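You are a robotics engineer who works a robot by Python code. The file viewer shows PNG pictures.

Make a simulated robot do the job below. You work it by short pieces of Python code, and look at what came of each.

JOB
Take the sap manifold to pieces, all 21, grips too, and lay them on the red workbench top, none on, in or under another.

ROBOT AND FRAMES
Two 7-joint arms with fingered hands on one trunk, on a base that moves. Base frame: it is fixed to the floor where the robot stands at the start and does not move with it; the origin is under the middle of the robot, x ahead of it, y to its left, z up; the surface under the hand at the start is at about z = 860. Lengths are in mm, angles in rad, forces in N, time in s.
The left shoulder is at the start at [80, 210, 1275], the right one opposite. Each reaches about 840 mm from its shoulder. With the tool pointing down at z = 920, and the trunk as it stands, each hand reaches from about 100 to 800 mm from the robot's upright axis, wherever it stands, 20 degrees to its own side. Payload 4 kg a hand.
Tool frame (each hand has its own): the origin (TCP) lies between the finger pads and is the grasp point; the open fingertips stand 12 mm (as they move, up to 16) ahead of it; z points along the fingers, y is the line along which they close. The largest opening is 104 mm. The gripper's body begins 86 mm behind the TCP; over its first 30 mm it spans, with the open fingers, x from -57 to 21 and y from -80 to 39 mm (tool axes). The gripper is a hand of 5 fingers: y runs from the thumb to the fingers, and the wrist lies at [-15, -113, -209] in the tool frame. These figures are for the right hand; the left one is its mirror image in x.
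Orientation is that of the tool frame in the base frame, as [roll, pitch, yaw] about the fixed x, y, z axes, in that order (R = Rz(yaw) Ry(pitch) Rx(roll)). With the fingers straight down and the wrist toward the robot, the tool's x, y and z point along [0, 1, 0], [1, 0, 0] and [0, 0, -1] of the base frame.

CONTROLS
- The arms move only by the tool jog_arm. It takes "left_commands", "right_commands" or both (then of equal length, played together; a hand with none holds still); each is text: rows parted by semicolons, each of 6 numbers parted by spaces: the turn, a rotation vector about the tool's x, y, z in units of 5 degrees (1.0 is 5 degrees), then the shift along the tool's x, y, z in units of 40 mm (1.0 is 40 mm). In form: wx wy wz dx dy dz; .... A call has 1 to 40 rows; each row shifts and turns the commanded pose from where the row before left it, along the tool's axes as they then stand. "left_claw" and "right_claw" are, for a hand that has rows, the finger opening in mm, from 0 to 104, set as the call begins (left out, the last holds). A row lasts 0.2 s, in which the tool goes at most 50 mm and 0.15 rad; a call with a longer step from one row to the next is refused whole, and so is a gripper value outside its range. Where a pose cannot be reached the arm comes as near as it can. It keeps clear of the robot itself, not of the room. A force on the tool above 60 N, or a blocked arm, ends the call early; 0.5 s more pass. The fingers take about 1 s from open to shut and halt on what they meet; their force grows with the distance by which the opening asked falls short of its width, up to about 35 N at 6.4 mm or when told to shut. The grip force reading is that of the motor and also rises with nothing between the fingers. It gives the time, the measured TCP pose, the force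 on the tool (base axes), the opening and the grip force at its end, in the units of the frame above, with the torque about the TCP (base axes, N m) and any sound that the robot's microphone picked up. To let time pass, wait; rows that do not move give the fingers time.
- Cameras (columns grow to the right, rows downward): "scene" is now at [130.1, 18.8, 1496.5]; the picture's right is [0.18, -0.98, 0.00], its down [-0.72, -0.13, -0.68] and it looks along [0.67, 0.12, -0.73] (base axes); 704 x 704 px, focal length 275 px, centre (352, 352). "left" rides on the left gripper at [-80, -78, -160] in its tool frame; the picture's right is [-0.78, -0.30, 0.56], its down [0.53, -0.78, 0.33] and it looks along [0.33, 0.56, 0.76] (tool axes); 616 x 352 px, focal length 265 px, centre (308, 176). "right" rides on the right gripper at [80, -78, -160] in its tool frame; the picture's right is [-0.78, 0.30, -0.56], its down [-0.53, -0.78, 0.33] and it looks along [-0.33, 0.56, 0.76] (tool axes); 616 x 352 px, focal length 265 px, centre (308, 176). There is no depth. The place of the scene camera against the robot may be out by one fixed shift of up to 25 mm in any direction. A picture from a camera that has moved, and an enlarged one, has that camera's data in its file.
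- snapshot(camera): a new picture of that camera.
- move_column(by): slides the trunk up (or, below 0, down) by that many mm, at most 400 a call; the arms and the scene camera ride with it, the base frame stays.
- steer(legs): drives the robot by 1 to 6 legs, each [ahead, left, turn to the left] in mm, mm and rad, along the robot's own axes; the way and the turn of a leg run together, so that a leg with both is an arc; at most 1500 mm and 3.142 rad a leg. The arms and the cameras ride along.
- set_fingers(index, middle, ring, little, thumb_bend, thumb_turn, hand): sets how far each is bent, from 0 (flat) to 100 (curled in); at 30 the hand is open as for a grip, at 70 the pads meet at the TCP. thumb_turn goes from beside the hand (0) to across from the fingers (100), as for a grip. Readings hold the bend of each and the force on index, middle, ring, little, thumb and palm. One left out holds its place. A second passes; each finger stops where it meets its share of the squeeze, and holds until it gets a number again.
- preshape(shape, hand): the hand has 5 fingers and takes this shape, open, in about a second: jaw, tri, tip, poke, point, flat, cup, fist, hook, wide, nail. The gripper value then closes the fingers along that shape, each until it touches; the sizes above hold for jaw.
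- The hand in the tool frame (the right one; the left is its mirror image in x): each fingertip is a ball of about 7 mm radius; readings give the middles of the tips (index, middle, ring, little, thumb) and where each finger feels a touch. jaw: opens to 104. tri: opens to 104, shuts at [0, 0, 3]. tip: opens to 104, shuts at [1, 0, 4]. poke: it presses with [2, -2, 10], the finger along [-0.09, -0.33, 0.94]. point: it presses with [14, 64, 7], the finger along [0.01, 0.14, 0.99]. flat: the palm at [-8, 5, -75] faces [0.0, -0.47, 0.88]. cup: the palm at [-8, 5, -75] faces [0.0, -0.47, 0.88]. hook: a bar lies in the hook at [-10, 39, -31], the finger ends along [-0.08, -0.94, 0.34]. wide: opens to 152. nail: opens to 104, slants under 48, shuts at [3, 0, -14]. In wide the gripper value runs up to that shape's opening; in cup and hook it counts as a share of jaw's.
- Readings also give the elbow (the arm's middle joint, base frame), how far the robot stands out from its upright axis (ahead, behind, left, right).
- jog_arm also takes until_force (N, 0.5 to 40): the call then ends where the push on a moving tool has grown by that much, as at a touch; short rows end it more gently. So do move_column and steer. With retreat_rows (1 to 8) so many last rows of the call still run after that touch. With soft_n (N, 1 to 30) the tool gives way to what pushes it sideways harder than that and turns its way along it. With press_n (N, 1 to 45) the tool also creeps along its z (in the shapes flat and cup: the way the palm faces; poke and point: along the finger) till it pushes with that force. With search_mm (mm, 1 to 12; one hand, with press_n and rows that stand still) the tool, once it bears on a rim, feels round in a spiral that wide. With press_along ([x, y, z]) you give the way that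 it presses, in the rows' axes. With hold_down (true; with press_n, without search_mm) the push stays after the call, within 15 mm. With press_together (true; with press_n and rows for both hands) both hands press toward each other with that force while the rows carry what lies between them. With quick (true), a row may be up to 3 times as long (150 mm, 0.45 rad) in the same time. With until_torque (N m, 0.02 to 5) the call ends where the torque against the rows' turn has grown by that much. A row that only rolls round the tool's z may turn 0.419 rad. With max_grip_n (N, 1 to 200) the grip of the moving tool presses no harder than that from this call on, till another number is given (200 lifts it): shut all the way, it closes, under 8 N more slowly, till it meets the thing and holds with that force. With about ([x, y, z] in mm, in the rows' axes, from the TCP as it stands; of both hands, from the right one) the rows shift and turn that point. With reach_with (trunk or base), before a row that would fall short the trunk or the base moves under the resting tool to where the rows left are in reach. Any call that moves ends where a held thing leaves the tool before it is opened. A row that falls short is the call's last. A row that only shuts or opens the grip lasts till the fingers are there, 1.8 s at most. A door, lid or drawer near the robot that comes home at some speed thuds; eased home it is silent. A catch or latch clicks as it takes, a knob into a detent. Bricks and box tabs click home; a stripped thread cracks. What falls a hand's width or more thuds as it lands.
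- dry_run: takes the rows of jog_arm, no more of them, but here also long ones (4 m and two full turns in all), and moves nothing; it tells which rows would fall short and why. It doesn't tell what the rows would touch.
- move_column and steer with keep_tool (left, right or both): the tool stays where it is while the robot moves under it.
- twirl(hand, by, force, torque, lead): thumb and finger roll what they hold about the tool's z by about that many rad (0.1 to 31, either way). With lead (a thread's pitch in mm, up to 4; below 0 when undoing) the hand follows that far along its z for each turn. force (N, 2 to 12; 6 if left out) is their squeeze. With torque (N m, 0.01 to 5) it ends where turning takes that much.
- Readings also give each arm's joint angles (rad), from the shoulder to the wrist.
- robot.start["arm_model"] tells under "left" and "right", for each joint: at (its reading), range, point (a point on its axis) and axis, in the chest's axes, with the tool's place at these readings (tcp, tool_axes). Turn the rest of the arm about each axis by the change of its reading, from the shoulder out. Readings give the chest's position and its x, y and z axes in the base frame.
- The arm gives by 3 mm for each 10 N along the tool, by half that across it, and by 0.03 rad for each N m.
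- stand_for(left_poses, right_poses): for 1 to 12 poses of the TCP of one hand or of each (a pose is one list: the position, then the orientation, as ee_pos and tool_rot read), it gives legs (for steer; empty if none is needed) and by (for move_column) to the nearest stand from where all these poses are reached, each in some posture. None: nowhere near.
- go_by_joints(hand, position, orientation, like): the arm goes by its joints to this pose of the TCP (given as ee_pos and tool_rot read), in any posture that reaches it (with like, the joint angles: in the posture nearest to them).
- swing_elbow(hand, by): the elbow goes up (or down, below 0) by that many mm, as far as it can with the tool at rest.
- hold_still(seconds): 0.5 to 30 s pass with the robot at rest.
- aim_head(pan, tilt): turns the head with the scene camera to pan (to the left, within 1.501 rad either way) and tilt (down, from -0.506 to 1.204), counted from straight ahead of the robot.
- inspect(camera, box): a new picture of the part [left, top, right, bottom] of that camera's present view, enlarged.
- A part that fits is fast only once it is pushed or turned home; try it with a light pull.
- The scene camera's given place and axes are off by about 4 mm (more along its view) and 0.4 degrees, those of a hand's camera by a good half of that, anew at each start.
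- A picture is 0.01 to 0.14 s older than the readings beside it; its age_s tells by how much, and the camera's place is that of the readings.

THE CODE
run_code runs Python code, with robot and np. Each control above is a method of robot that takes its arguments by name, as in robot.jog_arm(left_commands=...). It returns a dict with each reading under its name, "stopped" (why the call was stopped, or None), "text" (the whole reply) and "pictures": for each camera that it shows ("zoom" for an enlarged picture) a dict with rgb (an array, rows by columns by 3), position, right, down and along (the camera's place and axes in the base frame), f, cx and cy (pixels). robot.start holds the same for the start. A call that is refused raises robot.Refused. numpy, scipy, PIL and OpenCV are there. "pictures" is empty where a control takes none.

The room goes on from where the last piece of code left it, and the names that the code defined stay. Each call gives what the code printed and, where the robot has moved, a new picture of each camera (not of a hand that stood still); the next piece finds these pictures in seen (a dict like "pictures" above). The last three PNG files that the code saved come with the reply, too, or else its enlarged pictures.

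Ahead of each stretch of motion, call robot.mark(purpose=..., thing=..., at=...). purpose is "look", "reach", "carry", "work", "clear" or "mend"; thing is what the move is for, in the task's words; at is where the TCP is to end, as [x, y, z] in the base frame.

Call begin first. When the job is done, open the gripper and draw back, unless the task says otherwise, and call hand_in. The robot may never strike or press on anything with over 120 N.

Request:
begin()

```text
The code runs in /workdir/runs/start0.
time_s: 0.0
left_ee_pos: [457.3, 260.4, 1148.3]
left_tool_rot: [-3.139, 0.001, 1.57]
left_contact_force: [0.0, 0.0, 0.7]
left_moment: [-0.01, 0.04, -0.01]
left_opening: 103.8
left_grip_force: 0.1
left_shape: jaw
left_bend: [30.0, 30.0, 30.0, 30.0, 30.0, 97.0]
left_finger forces: [0.0, 0.0, 0.0, 0.0, 0.0, 0.0]
left_fingertips: [[-5.6, 58.6, 3.6], [11.1, 58.9, 3.3], [28.3, 59.7, -0.4], [42.9, 57.7, -18.6], [0.2, -59.9, 1.5]]
left_joint angles: [0.826, 1.028, -0.663, 2.033, 0.787, -2.014, 0.443]
left_elbow: [241.9, 401.0, 1106.3]
right_ee_pos: [550.8, -218.9, 1191.1]
right_tool_rot: [-3.139, 0.002, 1.571]
right_contact_force: [-0.1, -0.4, 0.3]
right_moment: [-0.02, 0.02, 0.0]
right_opening: 103.4
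right_grip_force: 0.1
right_shape: jaw
right_bend: [30.0, 30.0, 30.0, 30.0, 30.0, 97.0]
right_finger forces: [0.0, 0.1, 0.0, 0.0, 0.0, 0.1]
right_fingertips: [[6.4, 57.8, 2.9], [-11.3, 58.8, 3.3], [-28.1, 58.8, -0.5], [-42.9, 56.6, -19.4], [-0.6, -58.4, 1.7]]
right_joint angles: [-0.323, 1.176, 0.51, 1.66, -0.483, -2.016, -0.436]
right_elbow: [332.5, -114.7, 1142.8]
trunk travel left (down, up): [-650.0, 190.0]
robot x, y, heading: [1.2, -1.5, 0.0]
stands out: [626.0, 270.0, 476.0, 291.0]
chest position: [3.3, 0.5, 1274.6]
chest axes: [[1.0, 0.0, -0.0028], [0.0, 1.0, -0.0007], [0.0028, 0.0007, 1.0]]
head pan, tilt: [0.183, 0.82]
at 0 s; pictures: scene, right, left
```

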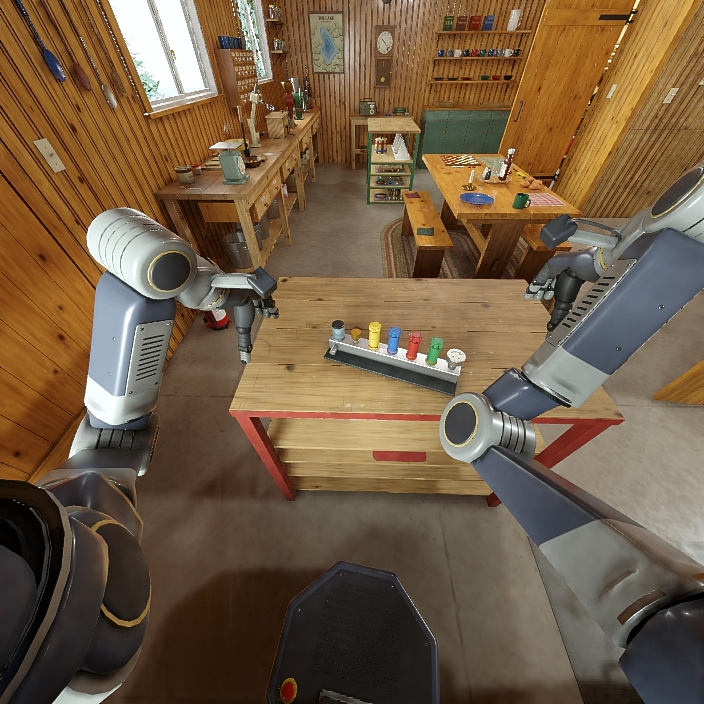

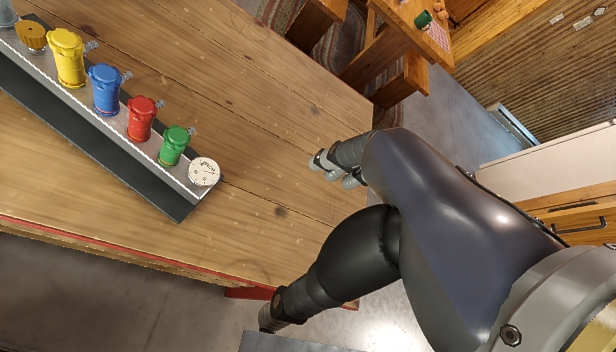

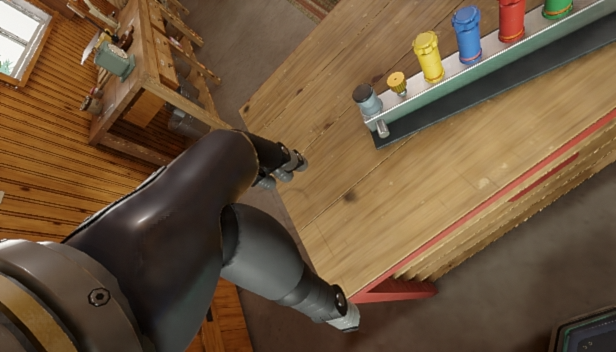

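```python
from PIL import Image
import json
print({k:v for k,v in robot.start.items() if k not in ('pictures','text')})
r=robot.inspect(camera='scene',box=[315,280,475,440])
Image.fromarray(r['pictures']['zoom']['rgb']).save('a.png')
print({k:v for k,v in r['pictures']['zoom'].items() if k!='rgb'}, r['pictures']['zoom']['rgb'].shape)
r=robot.inspect(camera='right',box=[0,0,250,230])
Image.fromarray(r['pictures']['zoom']['rgb']).save('b.png')
r=robot.inspect(camera='left',box=[340,0,616,160])
Image.fromarray(r['pictures']['zoom']['rgb']).save('c.png')
```

```text
{'stopped': None, 'time_s': 0.0, 'left_ee_pos': [457.3, 260.4, 1148.3], 'left_tool_rot': [-3.139, 0.001, 1.57], 'left_contact_force': [0.0, 0.0, 0.7], 'left_moment': [-0.01, 0.04, -0.01], 'left_opening': 103.8, 'left_grip_force': 0.1, 'left_shape': 'jaw', 'left_bend': [30.0, 30.0, 30.0, 30.0, 30.0, 97.0], 'left_finger forces': [0.0, 0.0, 0.0, 0.0, 0.0, 0.0], 'left_fingertips': [[-5.6, 58.6, 3.6], [11.1, 58.9, 3.3], [28.3, 59.7, -0.4], [42.9, 57.7, -18.6], [0.2, -59.9, 1.5]], 'left_joint angles': [0.826, 1.028, -0.663, 2.033, 0.787, -2.014, 0.443], 'left_elbow': [241.9, 401.0, 1106.3], 'right_ee_pos': [550.8, -218.9, 1191.1], 'right_tool_rot': [-3.139, 0.002, 1.571], 'right_contact_force': [-0.1, -0.4, 0.3], 'right_moment': [-0.02, 0.02, 0.0], 'right_opening': 103.4, 'right_grip_force': 0.1, 'right_shape': 'jaw', 'right_bend': [30.0, 30.0, 30.0, 30.0, 30.0, 97.0], 'right_finger forces': [0.0, 0.1, 0.0, 0.0, 0.0, 0.1], 'right_fingertips': [[6.4, 57.8, 2.9], [-11.3, 58.8, 3.3], [-28.1, 58.8, -0.5], [-42.9, 56.6, -19.4], [-0.6, -58.4, 1.7]], 'right_joint angles': [-0.323, 1.176, 0.51, 1.66, -0.483, -2.016, -0.436], 'right_elbow': [332.5, -114.7, 1142.8], 'trunk travel left (down, up)': [-650.0, 190.0], 'robot x, y,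 heading': [1.2, -1.5, 0.0], 'stands out': [626.0, 270.0, 476.0, 291.0], 'chest position': [3.3, 0.5, 1274.6], 'chest axes': [[1.0, 0.0, -0.0028], [0.0, 1.0, -0.0007], [0.0028, 0.0007, 1.0]], 'head pan, tilt': [0.183, 0.82], 'arm_model': {'left': {'at': [0.82467, 1.028, -0.66305, 2.03313, 0.78645, -2.01498, 0.44296], 'range': [[-1.8675, 1.8675], [-1.15192, 2.16421], [-2.56563, 2.56563], [0.03491, 2.56563], [-2.86234, 2.86234], [-2.00713, 2.00713], [-3.00197, 3.00197]], 'point': [[76.2, 209.1, 70.5], [76.4, 209.1, 0.5], [128.9, 265.7, -45.8], [236.7, 400.2, -167.4], [257.2, 352.8, -84.0], [336.8, 273.8, 86.3], [379.2, 273.8, 30.6]], 'axis': [[-0.0028, -0.0007, 1.0], [0.7343, -0.6788, 0.0016], [-0.5827, -0.6292, 0.5144], [0.3644, -0.768, -0.5266], [-0.3901, 0.3875, -0.8352], [-0.3411, -0.9034, -0.2598], [-0.6046, -0.0008, 0.7965]], 'slides': [False, False, False, False, False, False, False], 'tcp': [451.0, 259.0, -122.5], 'tool_axes': [[-0.0003, 1.0, 0.0008], [1.0, 0.0002, 0.0035], [0.0035, 0.0008, -1.0]]}, 'right': {'at': [-0.32306, 1.17565, 0.51033, 1.66033, -0.48311, -2.01498, -0.43616], 'range': [[-1.8675, 1.8675], [-1.15192, 2.16421], [-2.56563, 2.56563], [0.03491, 2.56563], [-2.86234, 2.86234], [-2.00713, 2.00713], [-3.00197, 3.00197]], 'point': [[76.2, -210.9, 70.2], [76.4, -210.9, 0.2], [155.3, -184.5, -34.2], [329.9, -115.8, -130.6], [349.1, -157.6, -44.1], [428.9, -235.5, 126.7], [471.3, -235.5, 71.0]], 'axis': [[0.0028, 0.0007, -1.0], [0.3175, -0.9482, 0.0002], [0.8763, 0.2933, -0.3823], [0.1, -0.8868, -0.4512], [0.3911, -0.3819, 0.8374], [-0.3364, -0.9062, -0.2562], [0.6055, 0.0003, -0.7959]], 'slides': [False, False, False, False, False, False, False], 'tcp': [543.3, -220.5, -82.0], 'tool_axes': [[0.0001, 1.0, 0.0005], [1.0, -0.0001, 0.0046], [0.0046, 0.0005,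 -1.0]]}}}
{'position': array([ 130.1,   18.8, 1496.5]), 'right': array([ 1.822e-01, -9.833e-01,  2.000e-04]), 'down': array([-0.7212, -0.1338, -0.6797]), 'along': array([ 0.6683,  0.1237, -0.7335]), 'f': 1210.4, 'cx': 162.8, 'cy': 316.8, 'age_s': 0.028} (704, 704, 3)
at 0 s; pictures: a.png, b.png, c.png
```

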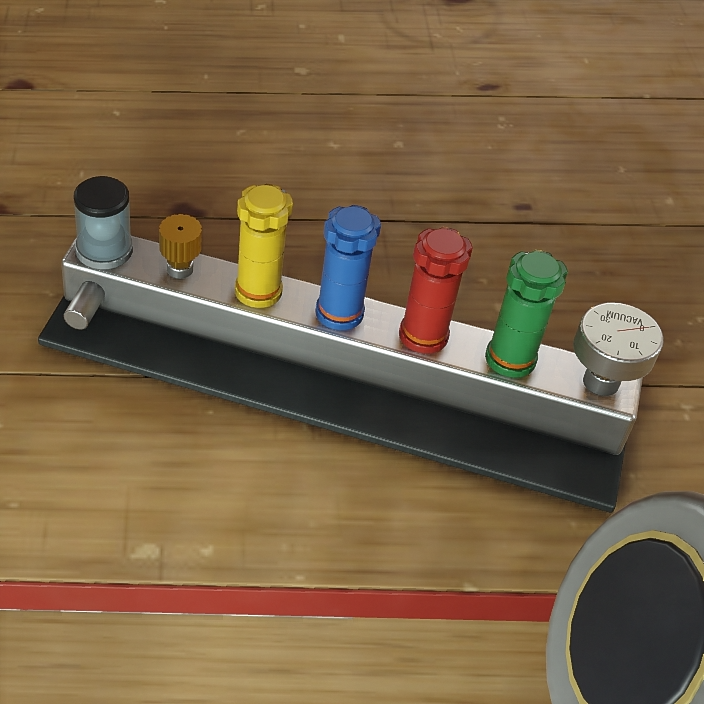

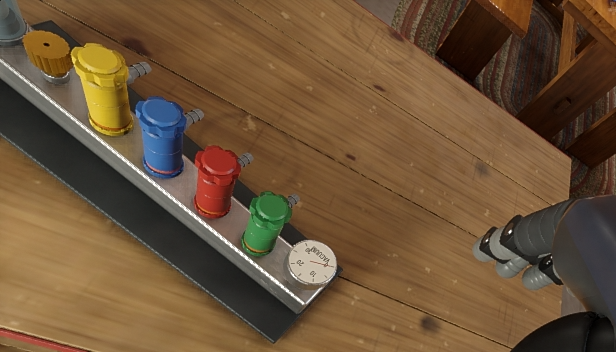

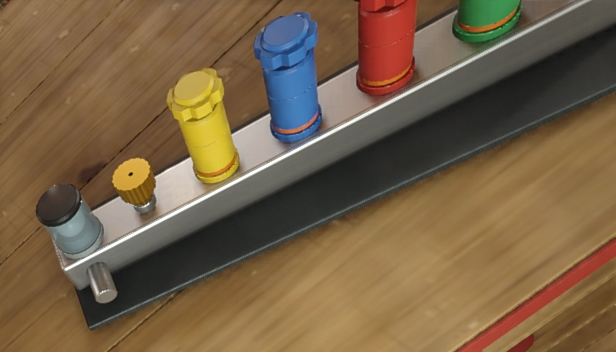

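```python
def zoom(cam,box,name):
    r=robot.inspect(camera=cam,box=box)
    p=r['pictures']['zoom']
    Image.fromarray(p['rgb']).save(name)
    return p
z1=zoom('scene',[320,308,390,378],'a.png')
z2=zoom('scene',[365,312,435,382],'b.png')
z3=zoom('scene',[410,325,480,395],'c.png')
```

```text
at 0 s; pictures: a.png, b.png, c.png
```

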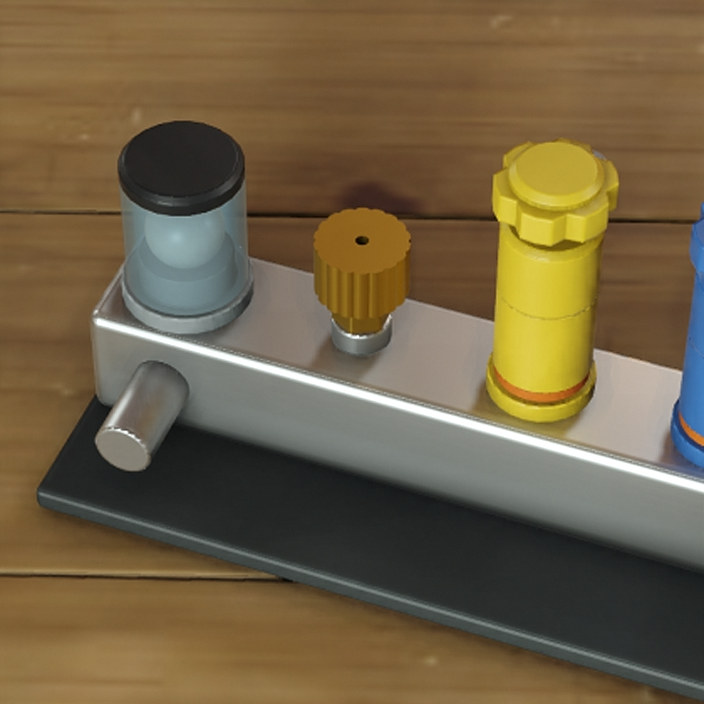

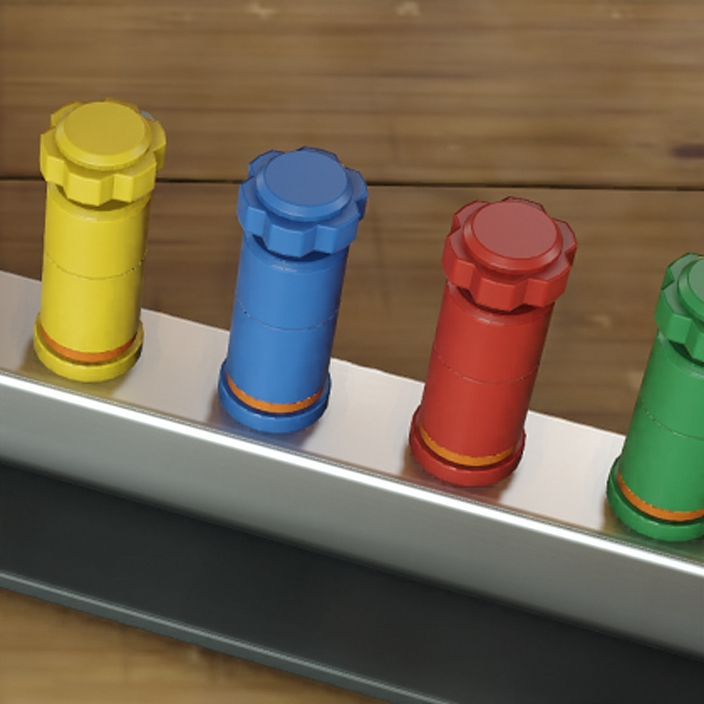

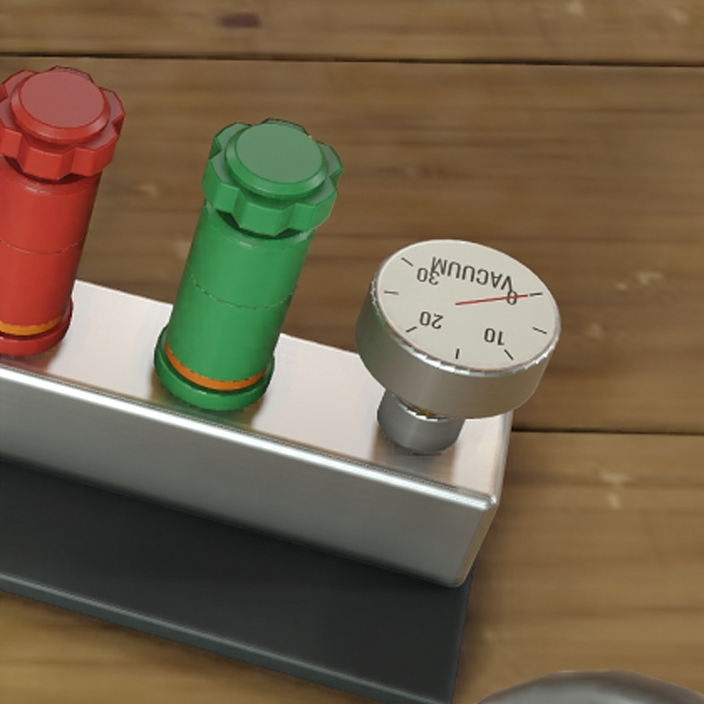

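```python
z4=zoom('right',[0,10,140,120],'a.png')
z5=zoom('right',[100,85,240,215],'b.png')
z6=zoom('left',[345,20,485,145],'c.png')
```

```text
at 0 s; pictures: a.png, b.png, c.png
```

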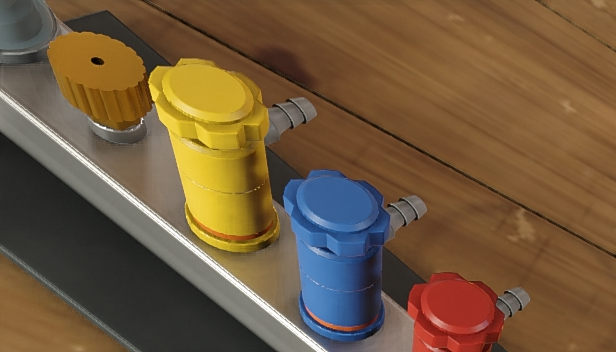

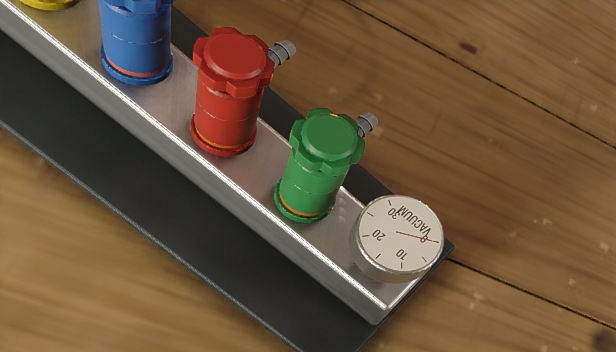

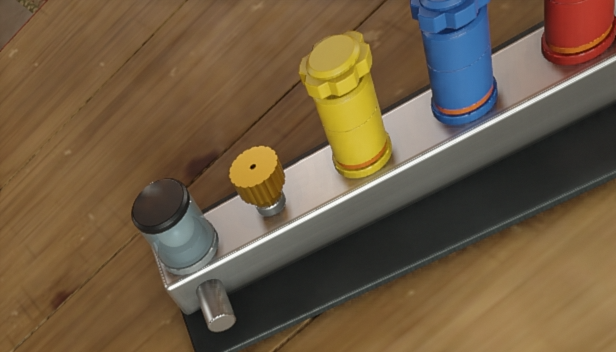

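```python
def ray(p,u,v):
    d=np.array(p['along'])+np.array(p['right'])*(u-p['cx'])/p['f']+np.array(p['down'])*(v-p['cy'])/p['f']
    return np.array(p['position'],float),d/np.linalg.norm(d)
def tri(*obs):
    A=np.zeros((3,3));b=np.zeros(3);R=[]
    for p,u,v in obs:
        o,d=ray(p,u,v);M=np.eye(3)-np.outer(d,d);A+=M;b+=M@o;R.append((o,M))
    x=np.linalg.solve(A,b)
    return x.round(1),[round(float(np.linalg.norm(M@(x-o))),1) for o,M in R]
def proj(p,X):
    d=np.array(X,float)-p['position'];z=d@p['along']
    return np.array([p['cx']+p['f']*(d@p['right'])/z,p['cy']+p['f']*(d@p['down'])/z])
def atz(p,u,v,z):
    o,d=ray(p,u,v);return (o+d*(z-o[2])/d[2]).round(1)
print('vent',tri((z1,362,240),(z4,97,61),(z6,253,166)), tri((z4,97,61),(z6,253,166)))
print('yellow',tri((z1,556,171),(z4,207,90),(z6,333,55)),tri((z4,207,90),(z6,333,55)))
print('blue',tri((z2,304,179),(z4,338,199)))
print('red',tri((z2,513,231),(z4,457,302),(z5,234,55)))
print('green',tri((z3,279,155),(z5,329,133)))
print('gauge',tri((z3,466,303),(z5,400,233)))
print('lid',tri((z1,181,163),(z6,159,204)))
print('pin end',tri((z1,123,448),(z6,221,323)))
print('plate corner L',tri((z1,38,493),))  if False else None
for n,b in [('a',[335,310,382,357]),]:
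    pass
zoom('right',[150,115,210,175],'a.png')
zoom('right',[40,15,130,105],'b.png')
zoom('left',[345,70,415,140],'c.png')
```

```text
vent (array([703.4, 122.9, 953.1]), [9.5, 3.7, 6.6]) (array([705.1, 129. , 949.4]), [1.0, 1.0])
yellow (array([693.5,  68.5, 996.2]), [9.7, 4.3, 6.5]) (array([694.5,  74.3, 993.2]), [1.5, 1.5])
blue (array([ 670.1,    7. , 1015.6]), [4.1, 4.1])
red (array([ 659.5,  -44.6, 1018. ]), [6.0, 3.5, 2.5])
green (array([ 649.3,  -97.8, 1017.4]), [5.9, 5.9])
gauge (array([ 641.1, -150.6,  981.7]), [6.3, 6.3])
lid (array([759.9, 182.2, 918.9]), [4.3, 4.3])
pin end (array([694.7, 191.3, 854.8]), [6.0, 6.0])
at 0 s; pictures: a.png, b.png, c.png
```

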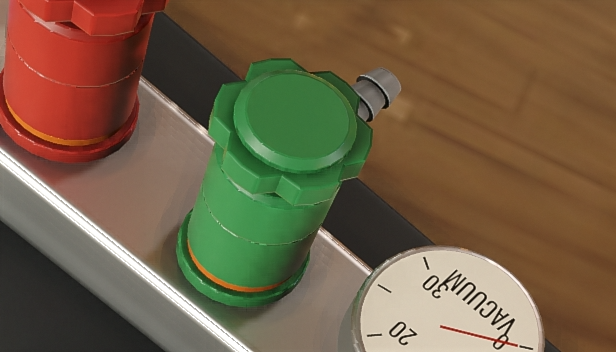

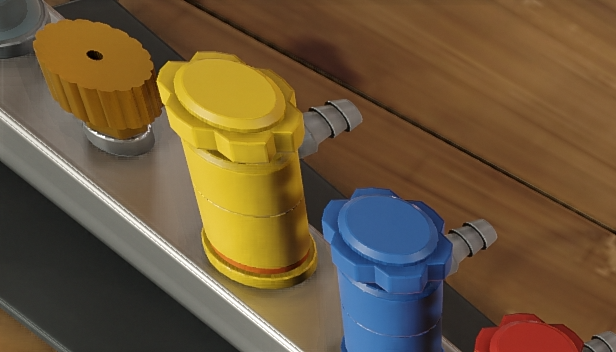

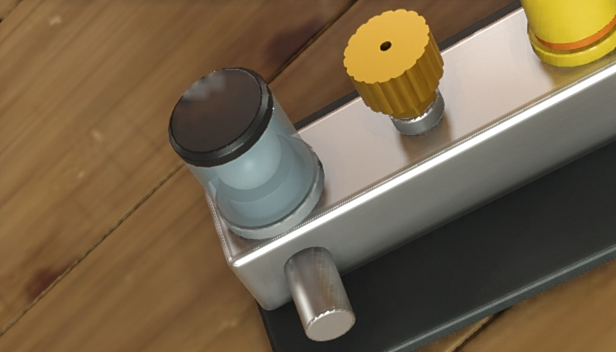

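```python
from scipy.optimize import least_squares
from scipy.spatial.transform import Rotation as Rot
zs=robot.inspect(camera='scene',box=[315,280,475,440])['pictures']['zoom']
zr=robot.inspect(camera='right',box=[0,0,250,230])['pictures']['zoom']
zl=robot.inspect(camera='left',box=[340,0,616,160])['pictures']['zoom']
feats={
'vent':[('s',z1,362,240),('r',z4,97,61),('l',z6,253,166)],
'yellow':[('s',z1,556,171),('r',z4,207,90),('l',z6,333,55)],
'blue':[('s',z2,304,179),('r',z4,338,199),('l',zl,287,32)],
'red':[('s',z2,513,231),('r',z5,234,55)],
'green':[('s',z3,279,155),('r',z5,329,133)],
'gauge':[('s',z3,466,303),('r',z5,400,233)],
'lid':[('s',z1,181,163),('l',z6,159,204)],
'pin':[('s',z1,123,448),('l',z6,221,323)],
'plFL':[('s',z1,38,493),('l',zl,90,328)],
'plFR':[('s',zs,612,508),('r',zr,275,340)],
'barFR':[('s',z3,494,503),('r',z5,386,308)],
'barFL':[('s',z1,97,319),('l',z6,170,288)],
'knot':[('s',z1,368,199),('r',z4,286,68),('l',z6,203,163)],
}
names=list(feats)
def adj(p,c):
    q=dict(p);R=Rot.from_rotvec(c[3:]).as_matrix()
    q['position']=np.array(p['position'])+c[:3]
    for k in('right','down','along'):q[k]=R@np.array(p[k])
    return q
def res(x):
    C={'s':x[0:6],'r':x[6:12],'l':x[12:18]};X=x[18:].reshape(-1,3);o=[]
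    for n,P in zip(names,X):
        for c,p,u,v in feats[n]:
            e=(proj(adj(p,C[c]),P)-[u,v])/p['f']*np.linalg.norm(P-p['position'])
            o+=list(e/(3 if n=='knot' else 0.6))
    o+=list(C['s'][:3]/15)+list(C['s'][3:]/0.005)
    for c in 'rl':o+=list(C[c][:3]/1.7)+list(C[c][3:]/0.003)
    zz=[X[names.index(n)][2] for n in('yellow','blue','red','green')]
    o+=list((np.array(zz)-np.mean(zz))/0.5)
    o.append((X[names.index('knot')][2]-860)/6)
    return np.array(o)
x0=np.concatenate([np.zeros(18)]+[tri(*[f[1:] for f in feats[n]])[0] for n in names])
s=least_squares(res,x0)
print(s.cost,s.x[:18].round(4).reshape(3,6))
for n,P in zip(names,s.x[18:].reshape(-1,3)):print(n,P.round(1))
CAL={'s':s.x[0:6],'r':s.x[6:12],'l':s.x[12:18]}
S0=robot.snapshot(camera='scene')['pictures']['scene']
for u,v in[(229,410),(624,420),(262,277),(560,279)]:print(atz(adj(S0,CAL['s']),u,v,860))
```

```text
8.28915015395949 [[ 2.66000e-02  1.50532e+01 -5.02080e+00  2.50000e-03 -4.00000e-04
  -1.70000e-03]
 [-1.15570e+00 -4.79500e-01 -5.00800e-01  6.00000e-04  7.00000e-04
  -1.30000e-03]
 [ 1.11600e+00  2.86200e-01  5.76200e-01 -2.10000e-03 -4.00000e-04
   3.30000e-03]]
vent [705.2 129.1 949.3]
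yellow [694.8  74.4 993.1]
blue [684.9  19.3 993.1]
red [674.1 -35.8 993.2]
green [664.8 -90.8 993.1]
gauge [ 654.3 -146.1  958.3]
lid [716.8 184.1 959.9]
pin [668.2 194.1 887.8]
plFL [662.5 220.  869.1]
plFR [ 595.7 -161.7  861.9]
barFR [ 630.2 -164.6  909. ]
barFL [699.1 208.1 909.2]
knot [818.4 143.2 860.5]
[444.7 421.  860. ]
[ 597.9 -581.7  860. ]
[1061.5  590.5  860. ]
[1266.2 -632.4  860. ]
at 0 s; pictures: 014_zoom.png, 015_zoom.png, 016_zoom.png
```

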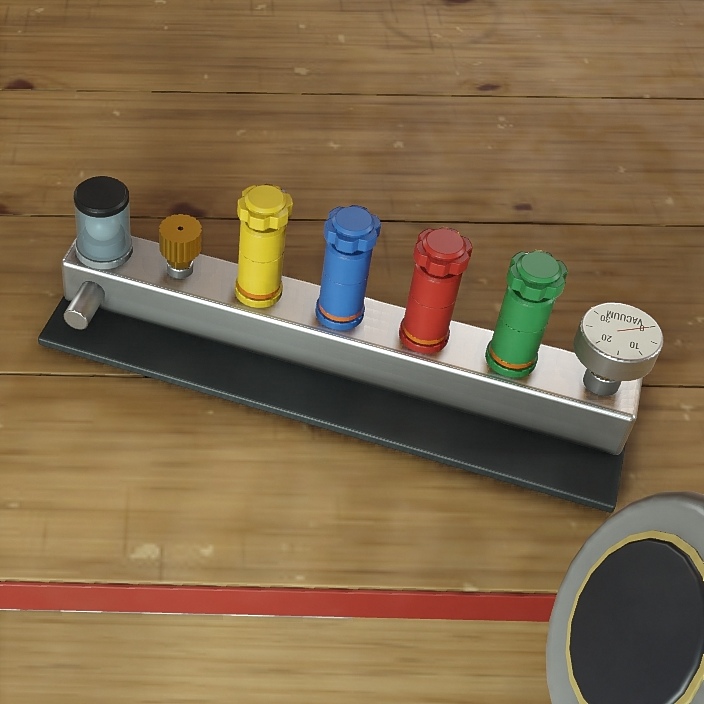

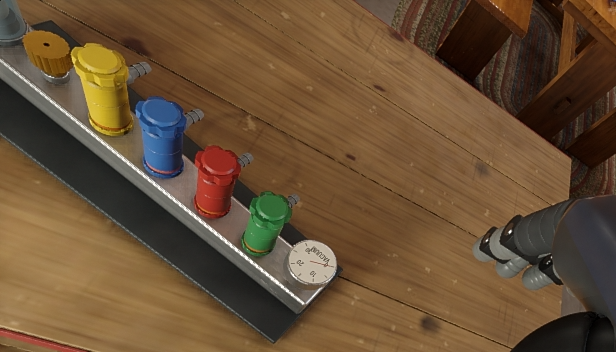

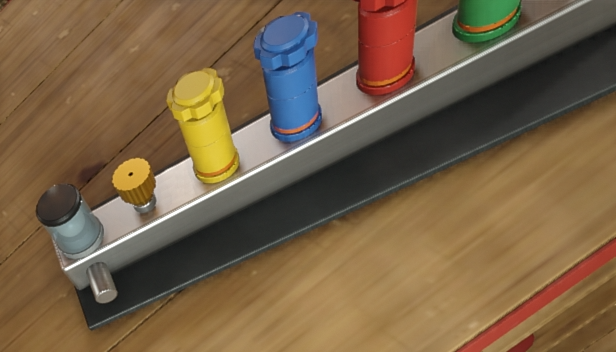

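```python
from PIL import ImageDraw
U=np.array([0.1838,0.9830,0]);U/=np.linalg.norm(U);V=np.array([U[1],-U[0],0])  # V: away from the robot
C0=np.array([684.9,19.2,0])
ST={n:C0+U*56*k for n,k in dict(gauge=-3,green=-2,red=-1,blue=0,yellow=1,vent=2,jar=3).items()}
print(ST)
def overlay(p,circs,name,cal=None):
    im=Image.fromarray(p['rgb']).convert('RGB');d=ImageDraw.Draw(im);q=adj(p,cal) if cal is not None else p
    for c,z,r in circs:
        pts=[tuple(proj(q,[c[0]+r*np.cos(a),c[1]+r*np.sin(a),z])) for a in np.linspace(0,2*np.pi,40)]
        for x,y in pts:d.ellipse([x-1,y-1,x+1,y+1],fill=(255,0,255))
    im.save(name)
def zfront(p,cal,c,r,u,v):
    # height where the ray meets the vertical cylinder
    o,d=ray(adj(p,cal),u,v);a=d[:2]@d[:2];w=o[:2]-c[:2];b=w@d[:2];cc=w@w-r*r
    disc=b*b-a*cc
    t=(-b-np.sqrt(max(disc,0)))/a
    return round(o[2]+t*d[2],1)
zb=zoom('scene',[377,322,412,357],'a.png')
zj=zoom('scene',[322,315,368,361],'b.png')
zg=zoom('scene',[422,333,470,381],'c.png')
```

```text
{'gauge': array([ 654.02270292, -145.93810137,    0.        ]), 'green': array([664.31513528, -90.89206758,   0.        ]), 'red': array([674.60756764, -35.84603379,   0.        ]), 'blue': array([684.9,  19.2,   0. ]), 'yellow': array([695.19243236,  74.24603379,   0.        ]), 'vent': array([705.48486472, 129.29206758,   0.        ]), 'jar': array([715.77729708, 184.33810137,   0.        ])}
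at 0 s; pictures: a.png, b.png, c.png
```

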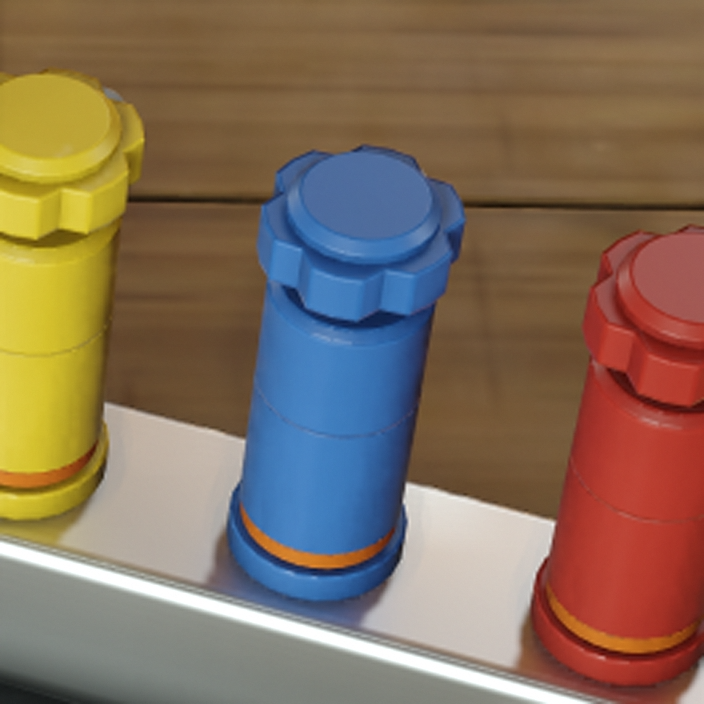

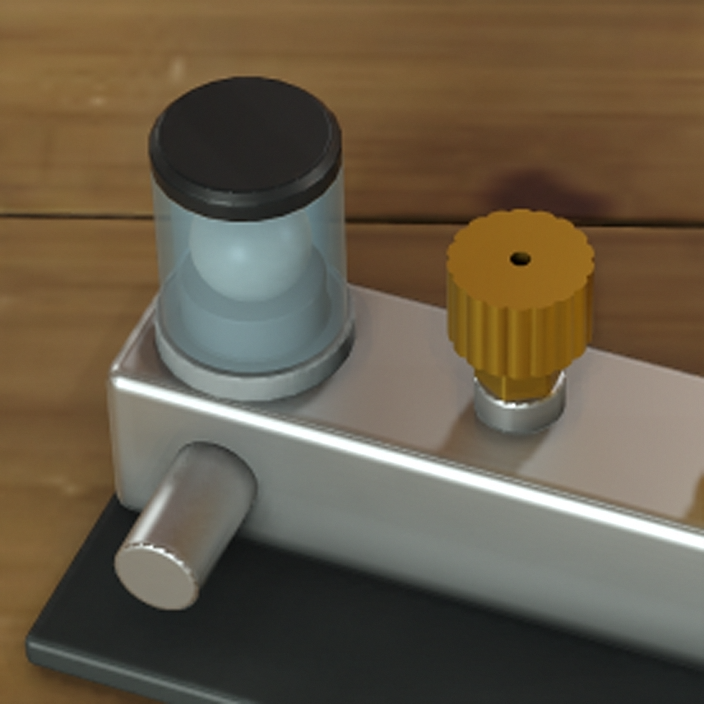

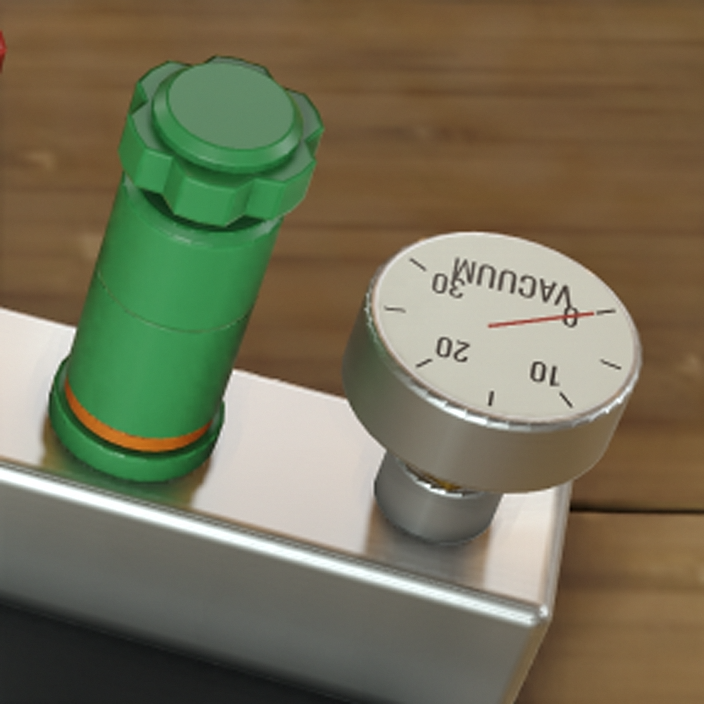

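```python
def wid(p,cal,P,u1,u2):
    q=adj(p,cal);return round((u2-u1)/p['f']*((np.array(P)-q['position'])@q['along']),1)
c=ST['blue']
print('grip',wid(zb,CAL['s'],[*c[:2],985],258,465),'top',wid(zb,CAL['s'],[*c[:2],993],301,432),'body',wid(zb,CAL['s'],[*c[:2],948],254,420),'collar',wid(zb,CAL['s'],[*c[:2],914],229,408))
for n,r,u,v in[('grip top edge',17,345,293),('grip bottom',17,343,321),('body top',14.5,338,346),('seam',14.5,330,436),('orange top',14.5,315,556),('orange bot',14.5,315,570),('collar top',16,312,579),('collar bot',16,310,600)]:
    print(n,zfront(zb,CAL['s'],c,r,u,v))
c=ST['jar']
print('lid',wid(zj,CAL['s'],[*c[:2],957],149,342),'ball',wid(zj,CAL['s'],[*c[:2],935],190,310),'ring',wid(zj,CAL['s'],[*c[:2],912],154,355),'inner',wid(zj,CAL['s'],[*c[:2],925],172,330))
for n,r,u,v in[('lid top',15,248,194),('lid bot',17,250,220),('ring top',18,255,378),('ring bot',18,255,399)]:
    print(n,zfront(zj,CAL['s'],c,r,u,v))
o,d=ray(adj(zj,CAL['s']),250,243);t=((c-o)[:2]@d[:2])/(d[:2]@d[:2]);print('ball',o+t*d)
c=ST['vent']
print('vent',wid(zj,CAL['s'],[*c[:2],949],446,596),'hex',wid(zj,CAL['s'],[*c[:2],922],480,560),'boss',wid(zj,CAL['s'],[*c[:2],914],475,565))
for n,r,u,v in[('top',13,520,309),('bot',13,520,377),('boss top',8,520,405),('boss bot',8,520,432)]:
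    print(n,zfront(zj,CAL['s'],c,r,u,v))
c=ST['gauge']
print('gauge',wid(zg,CAL['s'],[*c[:2],957],368,642),'boss',wid(zg,CAL['s'],[*c[:2],914],375,497))
for n,r,u,v in[('top',22,480,428),('bot',22,465,488),('boss top',10,440,493),('boss bot',10,430,542)]:
    print(n,zfront(zg,CAL['s'],c,r,u,v))
zoom('scene',[200,250,640,450],'a.png')
```

```text
grip 34.8 top 21.9 body 28.9 collar 32.2
grip top edge 986.9
grip bottom 980.6
body top 972.3
seam 950.9
orange top 920.7
orange bot 917.1
collar top 916.3
collar bot 910.8
lid 36.8 ball 23.3 ring 39.9 inner 31.0
lid top 960.4
lid bot 955.7
ring top 915.1
ring bot 909.3
ball [715.86584923 183.99263262 934.16261805]
vent 28.3 hex 15.5 boss 17.5
top 947.9
bot 930.1
boss top 917.6
boss bot 910.2
gauge 48.9 boss 22.7
top 954.2
bot 938.5
boss top 922.9
boss bot 909.4
at 0 s; pictures: a.png
```

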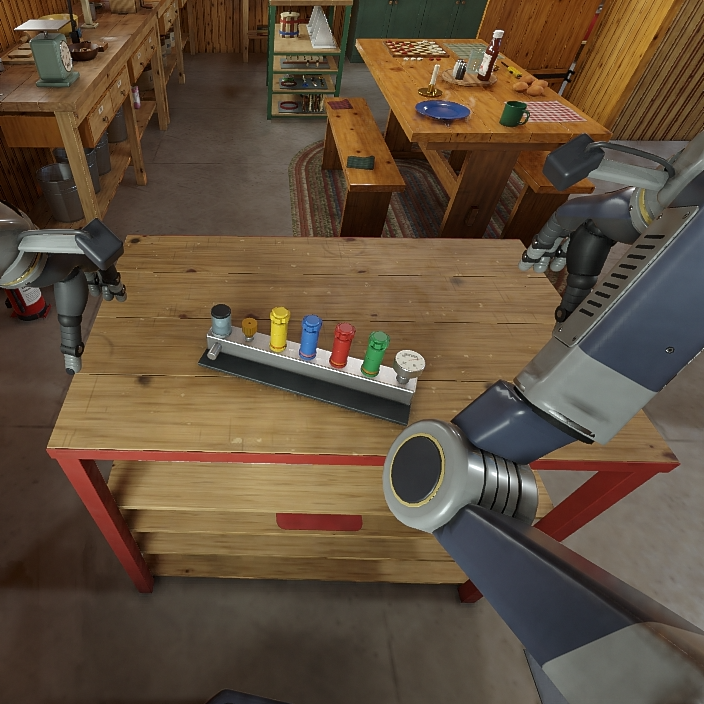

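```python
zt=robot.inspect(camera='scene',box=[200,250,640,450])['pictures']['zoom']
for u,v in[(47,449),(680,463),(125,236),(521,240)]:print(atz(adj(zt,CAL['s']),u,v,860))
zy=robot.inspect(camera='right',box=[40,15,130,105])['pictures']['zoom']
def onplane(p,cal,u,v,P0,n):
    o,d=ray(adj(p,cal),u,v);t=((np.array(P0)-o)@n)/(d@n);return o+t*d
for nm,u,v in[('yellow',354,111),('yellow',305,133),('blue',490,231),('blue',452,250)]:
    X=onplane(zy,CAL['r'],u,v,ST[nm],U);print(nm,(X-ST[nm])@V,X[2])
zgn=robot.inspect(camera='right',box=[150,115,210,175])['pictures']['zoom']
for u,v in[(384,80),(362,108)]:
    X=onplane(zgn,CAL['r'],u,v,ST['green'],U);print((X-ST['green'])@V,X[2])
for u,v in[(275,340),(342,271),(70,22)]:
    X=atz(adj(zr,CAL['r']),u,v,864);print(X,(X-C0)@U,(X-C0)@V)
import inspect as I
print([m for m in dir(robot) if not m.startswith('_')])
zoom('right',[75,30,115,60],'a.png')
zoom('right',[112,62,152,92],'b.png')
zoom('left',[405,22,465,90],'c.png')
```

```text
[443.1 419.1 860. ]
[ 600.3 -585.1  860. ]
[1070.   522.5  860. ]
[1233.2 -490.9  860. ]
yellow 40.6004490315498 963.3386980918815
yellow 21.906719324929885 962.0815925933356
blue 41.47674486943468 961.6339778880318
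blue 24.992481608269763 962.0175573952796
39.76820117427315 963.4518645452156
34.544053230730945 953.730672541358
[ 595.2 -161.5  864. ] -194.10802658511895 -54.960476846828264
[ 708.3 -184.5  864. ] -195.92918153462597 60.44010111814498
[793.8 193.7 864. ] 191.54247822486974 74.97292201505357
['Refused', 'start']
at 0 s; pictures: a.png, b.png, c.png
```

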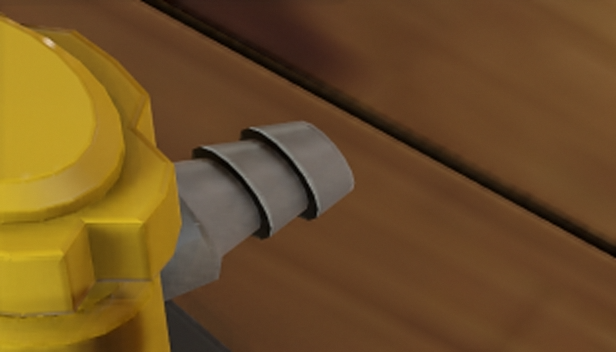

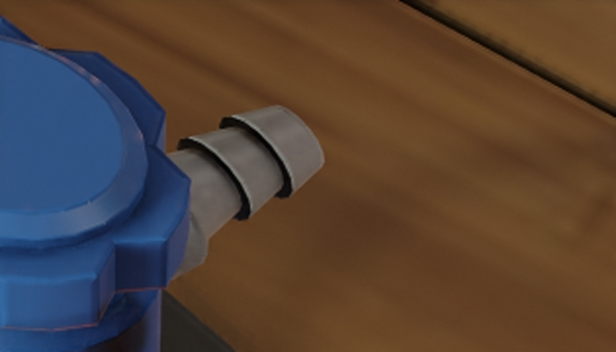

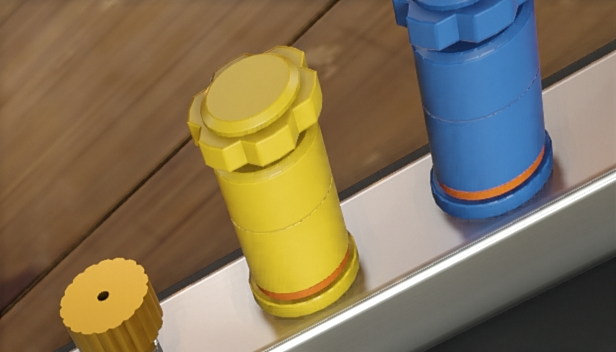

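```python
LAST={'r':robot.start}
def upd(r):
    LAST['r']=r;return r
def pose(h):
    r=LAST['r'];return np.array(r[h+'_ee_pos'],float),Rot.from_euler('xyz',r[h+'_tool_rot']).as_matrix()
def Rdown(deg,tilt=0,side=0):
    # fingers down, tool y at heading deg; tilt>0 leans the fingers forward (about tool x)
    a=np.radians(deg);y=np.array([np.cos(a),np.sin(a),0]);z=np.array([0,0,-1.]);x=np.cross(y,z)
    R=np.column_stack([x,y,z])
    return R@Rot.from_rotvec([-np.radians(tilt),0,0]).as_matrix()@Rot.from_rotvec([0,np.radians(side),0]).as_matrix()
HV=np.degrees(np.arctan2(V[1],V[0]))
def rows_from(p,R,seq):
    out=[]
    for q,Q in seq:
        w=Rot.from_matrix(R.T@Q).as_rotvec()/np.radians(5);d=R.T@(q-p)/40
        out.append(np.r_[w,d]);p,R=q,Q
    return out
def txt(rows):return '; '.join(' '.join('%.4f'%v for v in r) for r in rows)
def path(p,R,wps,v=40,w=0.12,blend=25,acc=14,vend=None):
    # rounded polyline through wps [(pos,Rot or None)], eased at both ends
    P=[np.array(p,float)];Q=[R]
    for q,Qq in wps:P.append(np.array(q,float));Q.append(Q[-1] if Qq is None else Qq)
    pts=[];rots=[]
    for i in range(len(P)-1):
        rv=Rot.from_matrix(Q[i].T@Q[i+1]).as_rotvec();L=max(np.linalg.norm(P[i+1]-P[i]),np.linalg.norm(rv)*v/w)
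        n=max(1,int(np.ceil(L)))
        for k in range(n):
            pts.append(P[i]+(P[i+1]-P[i])*k/n);rots.append(Q[i]@Rot.from_rotvec(rv*k/n).as_matrix())
    pts.append(P[-1]);rots.append(Q[-1]);pts=np.array(pts);N=len(pts)-1
    sm=pts.copy()
    if len(P)>2 and blend>0:
        for i in range(N+1):
            k=int(min(blend,i,N-i));sm[i]=pts[i-k:i+k+1].mean(0)
    s=np.arange(N+1.);ve=0 if vend is None else vend
    vel=np.minimum(v,np.minimum(np.sqrt(2*acc*(s+0.5)),np.sqrt(ve**2+2*acc*(N-s+0.5))))
    t=np.r_[0,np.cumsum(1/((vel[1:]+vel[:-1])/2))];n=max(1,int(np.ceil(t[-1])))
    seq=[]
    for k in range(1,n+1):
        x=np.interp(t[-1]*k/n,t,s);i=min(int(x),N-1);f=x-i
        rv=Rot.from_matrix(rots[i].T@rots[i+1]).as_rotvec()
        seq.append((sm[i]*(1-f)+sm[i+1]*f,rots[i]@Rot.from_rotvec(rv*f).as_matrix()))
    return seq
def show(r,hs=('left','right'),full=False):
    print('t',r['time_s'],'stopped:',r['stopped'])
    for h in hs:
        print(' ',h,r[h+'_ee_pos'],r[h+'_tool_rot'],'F',r[h+'_contact_force'],'M',r[h+'_moment'],'open',r[h+'_opening'],'grip',r[h+'_grip_force'],'ff',r[h+'_finger forces'])
        if full:print('   tips',r[h+'_fingertips'],'bend',r[h+'_bend'],'q',r[h+'_joint angles'],'elbow',r[h+'_elbow'])
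    known=set(robot.start)
    for k in r:
        if k not in known and k not in('pictures','text'):print('  ',k,':',r[k])
def move(left=None,right=None,lc=None,rc=None,dry=False,pad=0,pk={},quiet=False,**kw):
    rows={}
    for h,w in(('left',left),('right',right)):
        if w is not None:
            p,R=pose(h);rows[h]=rows_from(p,R,path(p,R,w,**pk)) if len(w) else [np.zeros(6)]
    n=max(len(x) for x in rows.values())+pad
    a={h+'_commands':txt(x+[np.zeros(6)]*(n-len(x))) for h,x in rows.items()}
    if dry:
        r=robot.dry_run(**a);print(n,r['text']);return r
    if lc is not None:a['left_claw']=lc
    if rc is not None:a['right_claw']=rc
    r=upd(robot.jog_arm(**a,**kw))
    if not quiet:show(r,list(rows))
    return r
def at(n,z,du=0,dv=0):return np.array([ST[n][0],ST[n][1],z])+U*du+V*dv
RV=Rdown(HV)
move(right=[(at('gauge',1030),RV),(at('gauge',948),RV)],dry=True)
move(left=[(at('jar',1030),RV),(at('jar',940),RV)],dry=True)
move(left=[(at('blue',1070),RV),(at('blue',920),RV)],dry=True)
robot.mark(purpose='reach',thing='vacuum gauge',at=list(at('gauge',947)))
r=upd(robot.preshape(shape='tip',hand='right'));show(r,['right'],True);print(r['text'])
```

```text
10 every row is in reach
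right fingertips at the last pose, as now bent (base frame): [[711.0, -151.0, 945.0], [709.0, -168.0, 944.0], [705.0, -185.0, 948.0], [701.0, -199.0, 967.0], [595.0, -136.0, 946.0]]
12 every row is in reach
left fingertips at the last pose, as now bent (base frame): [[771.0, 168.0, 939.0], [775.0, 184.0, 938.0], [779.0, 201.0, 942.0], [779.0, 216.0, 961.0], [657.0, 195.0, 940.0]]
15 every row is in reach
left fingertips at the last pose, as now bent (base frame): [[740.0, 2.0, 919.0], [744.0, 19.0, 918.0], [749.0, 35.0, 922.0], [748.0, 51.0, 941.0], [626.0, 30.0, 920.0]]
t 0.9 stopped: None
  right [550.4, -219.2, 1191.4] [-3.139, 0.002, 1.571] F [0.1, 1.0, 1.6] M [0.0, -0.01, 0.04] open 98.2 grip 0.1 ff [0.0, 0.1, 0.1, 0.0, 0.0, 0.0]
   tips [[0.3, 57.9, 3.2], [-8.9, -4.3, -41.8], [-25.2, -7.2, -53.6], [-37.4, -8.5, -55.1], [-0.6, -58.4, 1.7]] bend [31.0, 90.0, 93.0, 92.0, 30.0, 97.0] q [-0.323, 1.176, 0.51, 1.66, -0.483, -2.018, -0.436] elbow [330.0, -115.0, 1144.5]
time_s: 0.9
left_ee_pos: [457.7, 260.1, 1148.6]
left_tool_rot: [-3.138, 0.003, 1.57]
left_contact_force: [0.9, 0.9, 0.0]
left_moment: [0.04, -0.01, -0.02]
left_opening: 103.8
left_grip_force: 0.0
left_shape: jaw
left_bend: [30.0, 30.0, 30.0, 30.0, 30.0, 97.0]
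left_finger forces: [0.0, 0.1, 0.1, 0.0, 0.1, 0.1]
left_fingertips: [[-5.6, 58.6, 3.6], [11.1, 58.9, 3.3], [28.3, 59.7, -0.4], [42.9, 57.7, -18.6], [0.2, -59.9, 1.5]]
left_joint angles: [0.822, 1.03, -0.663, 2.03, 0.787, -2.016, 0.443]
left_elbow: [241.9, 401.0, 1106.3]
right_ee_pos: [550.4, -219.2, 1191.4]
right_tool_rot: [-3.139, 0.002, 1.571]
right_contact_force: [0.1, 1.0, 1.6]
right_moment: [0.0, -0.01, 0.04]
right_opening: 98.2
right_grip_force: 0.1
right_shape: tip
right_bend: [31.0, 90.0, 93.0, 92.0, 30.0, 97.0]
right_finger forces: [0.0, 0.1, 0.1, 0.0, 0.0, 0.0]
right_fingertips: [[0.3, 57.9, 3.2], [-8.9, -4.3, -41.8], [-25.2, -7.2, -53.6], [-37.4, -8.5, -55.1], [-0.6, -58.4, 1.7]]
right_joint angles: [-0.323, 1.176, 0.51, 1.66, -0.483, -2.018, -0.436]
right_elbow: [330.0, -115.0, 1144.5]
trunk travel left (down, up): [-650.0, 190.0]
robot x, y, heading: [1.2, -1.5, 0.0]
stands out: [617.0, 270.0, 475.0, 291.0]
chest position: [3.2, 0.5, 1274.6]
chest axes: [[1.0, 0.0, -0.0027], [0.0, 1.0, -0.0007], [0.0027, 0.0007, 1.0]]
head pan, tilt: [0.183, 0.82]
at 1 s; pictures: scene, right
```

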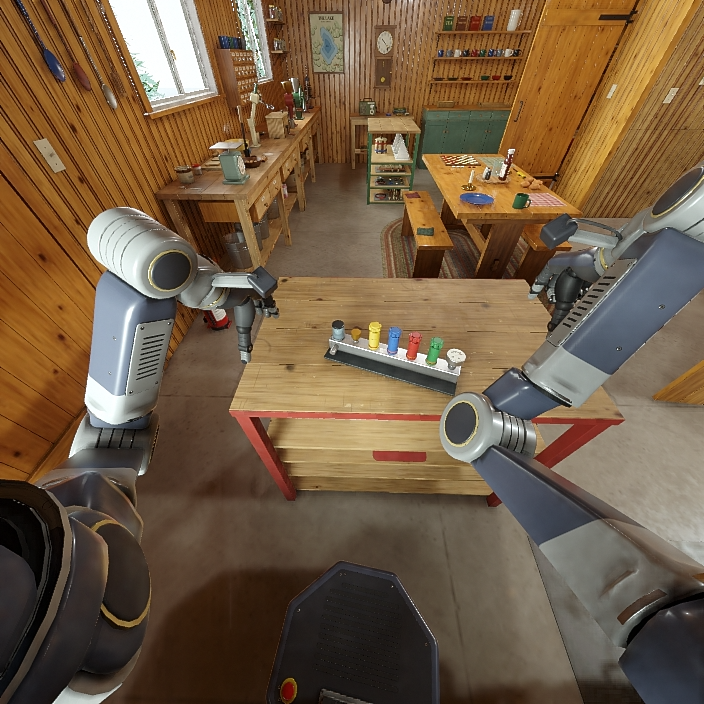

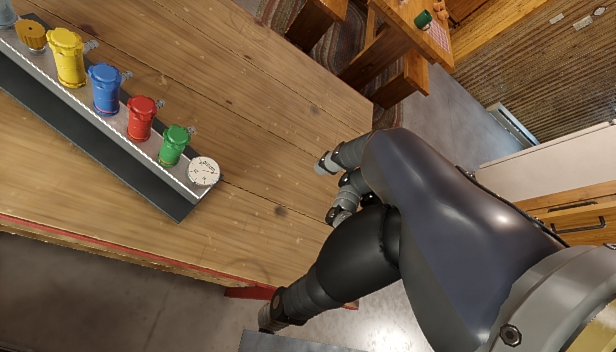

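```python
r=move(right=[(at('gauge',1060,du=-8),RV),(at('gauge',985),RV)],rc=72)
show(r,['right'],True)
PR=r['pictures']['right']
za=zoom('right',[130,60,400,280],'a.png')
print(proj(adj(za,CAL['r']),at('gauge',958)),proj(adj(za,CAL['r']),at('green',993)))
```

```text
t 4.0 stopped: None
  right [652.9, -145.0, 985.5] [3.138, -0.002, 1.389] F [-0.6, 1.2, 0.3] M [-0.01, 0.02, 0.01] open 71.4 grip 0.1 ff [0.0, 0.0, 0.0, 0.0, 0.0, 0.0]
   right joints allow a turn about the tool's z of : [1.396, -1.745]
t 4.0 stopped: None
  right [652.9, -145.0, 985.5] [3.138, -0.002, 1.389] F [-0.6, 1.2, 0.3] M [-0.01, 0.02, 0.01] open 71.4 grip 0.1 ff [0.0, 0.0, 0.0, 0.0, 0.0, 0.0]
   tips [[-0.3, 43.2, 3.5], [-9.8, -4.2, -47.0], [-24.4, -7.2, -54.7], [-37.1, -8.0, -63.4], [0.2, -44.0, 2.7]] bend [42.0, 93.0, 95.0, 96.0, 43.0, 100.0] q [-0.473, 0.855, 0.574, 1.23, -0.499, -1.309, 0.068] elbow [266.5, -104.8, 1061.4]
   right joints allow a turn about the tool's z of : [1.396, -1.745]
Traceback (most recent call last):
  File "code10", line 4, in <module>
    PR=r['pictures']['right']
       ~~~~~~~~~~~~~^^^^^^^^^
KeyError: 'right'
at 4 s; pictures: scene, right
```

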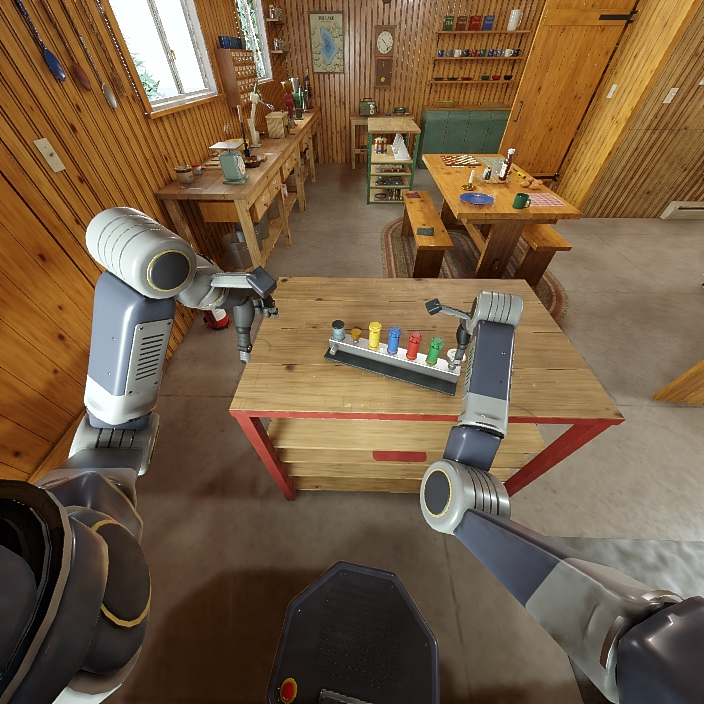

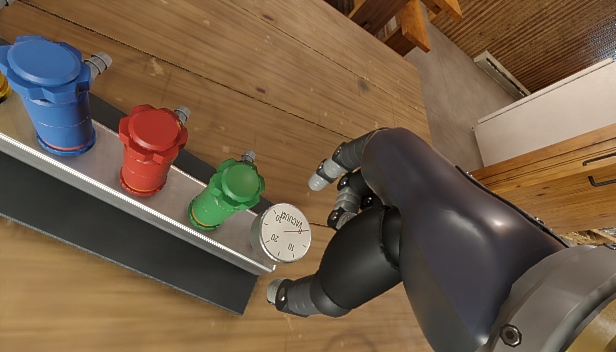

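```python
za=zoom('right',[170,130,370,320],'a.png')
print(za['rgb'].shape)
for n,z in(('gauge',958),('green',993)):print(n,proj(adj(za,CAL['r']),at(n,z)),proj(za,at(n,z)))
p,R=pose('right')
for i in(0,4):print(proj(za,p+R@np.array(LAST['r']['right_fingertips'][i])))
zb2=zoom('right',[0,20,200,200],'b.png')
for n,z in(('red',993),('blue',993)):print(n,proj(adj(zb2,CAL['r']),at(n,z)),proj(zb2,at(n,z)))
```

```text
(352, 616, 3)
gauge [335.63159041 184.3908415 ] [335.20758767 188.06168892]
green [253.28294533  88.58224924] [252.92988424  92.99679642]
[393.83006021  93.2371819 ]
[322.78707383 292.4208294 ]
red [301.68357391 204.33338594] [301.43980381 209.36274185]
blue [84.90772296 70.14115286] [84.89710805 75.687329  ]
at 4 s; pictures: a.png, b.png
```

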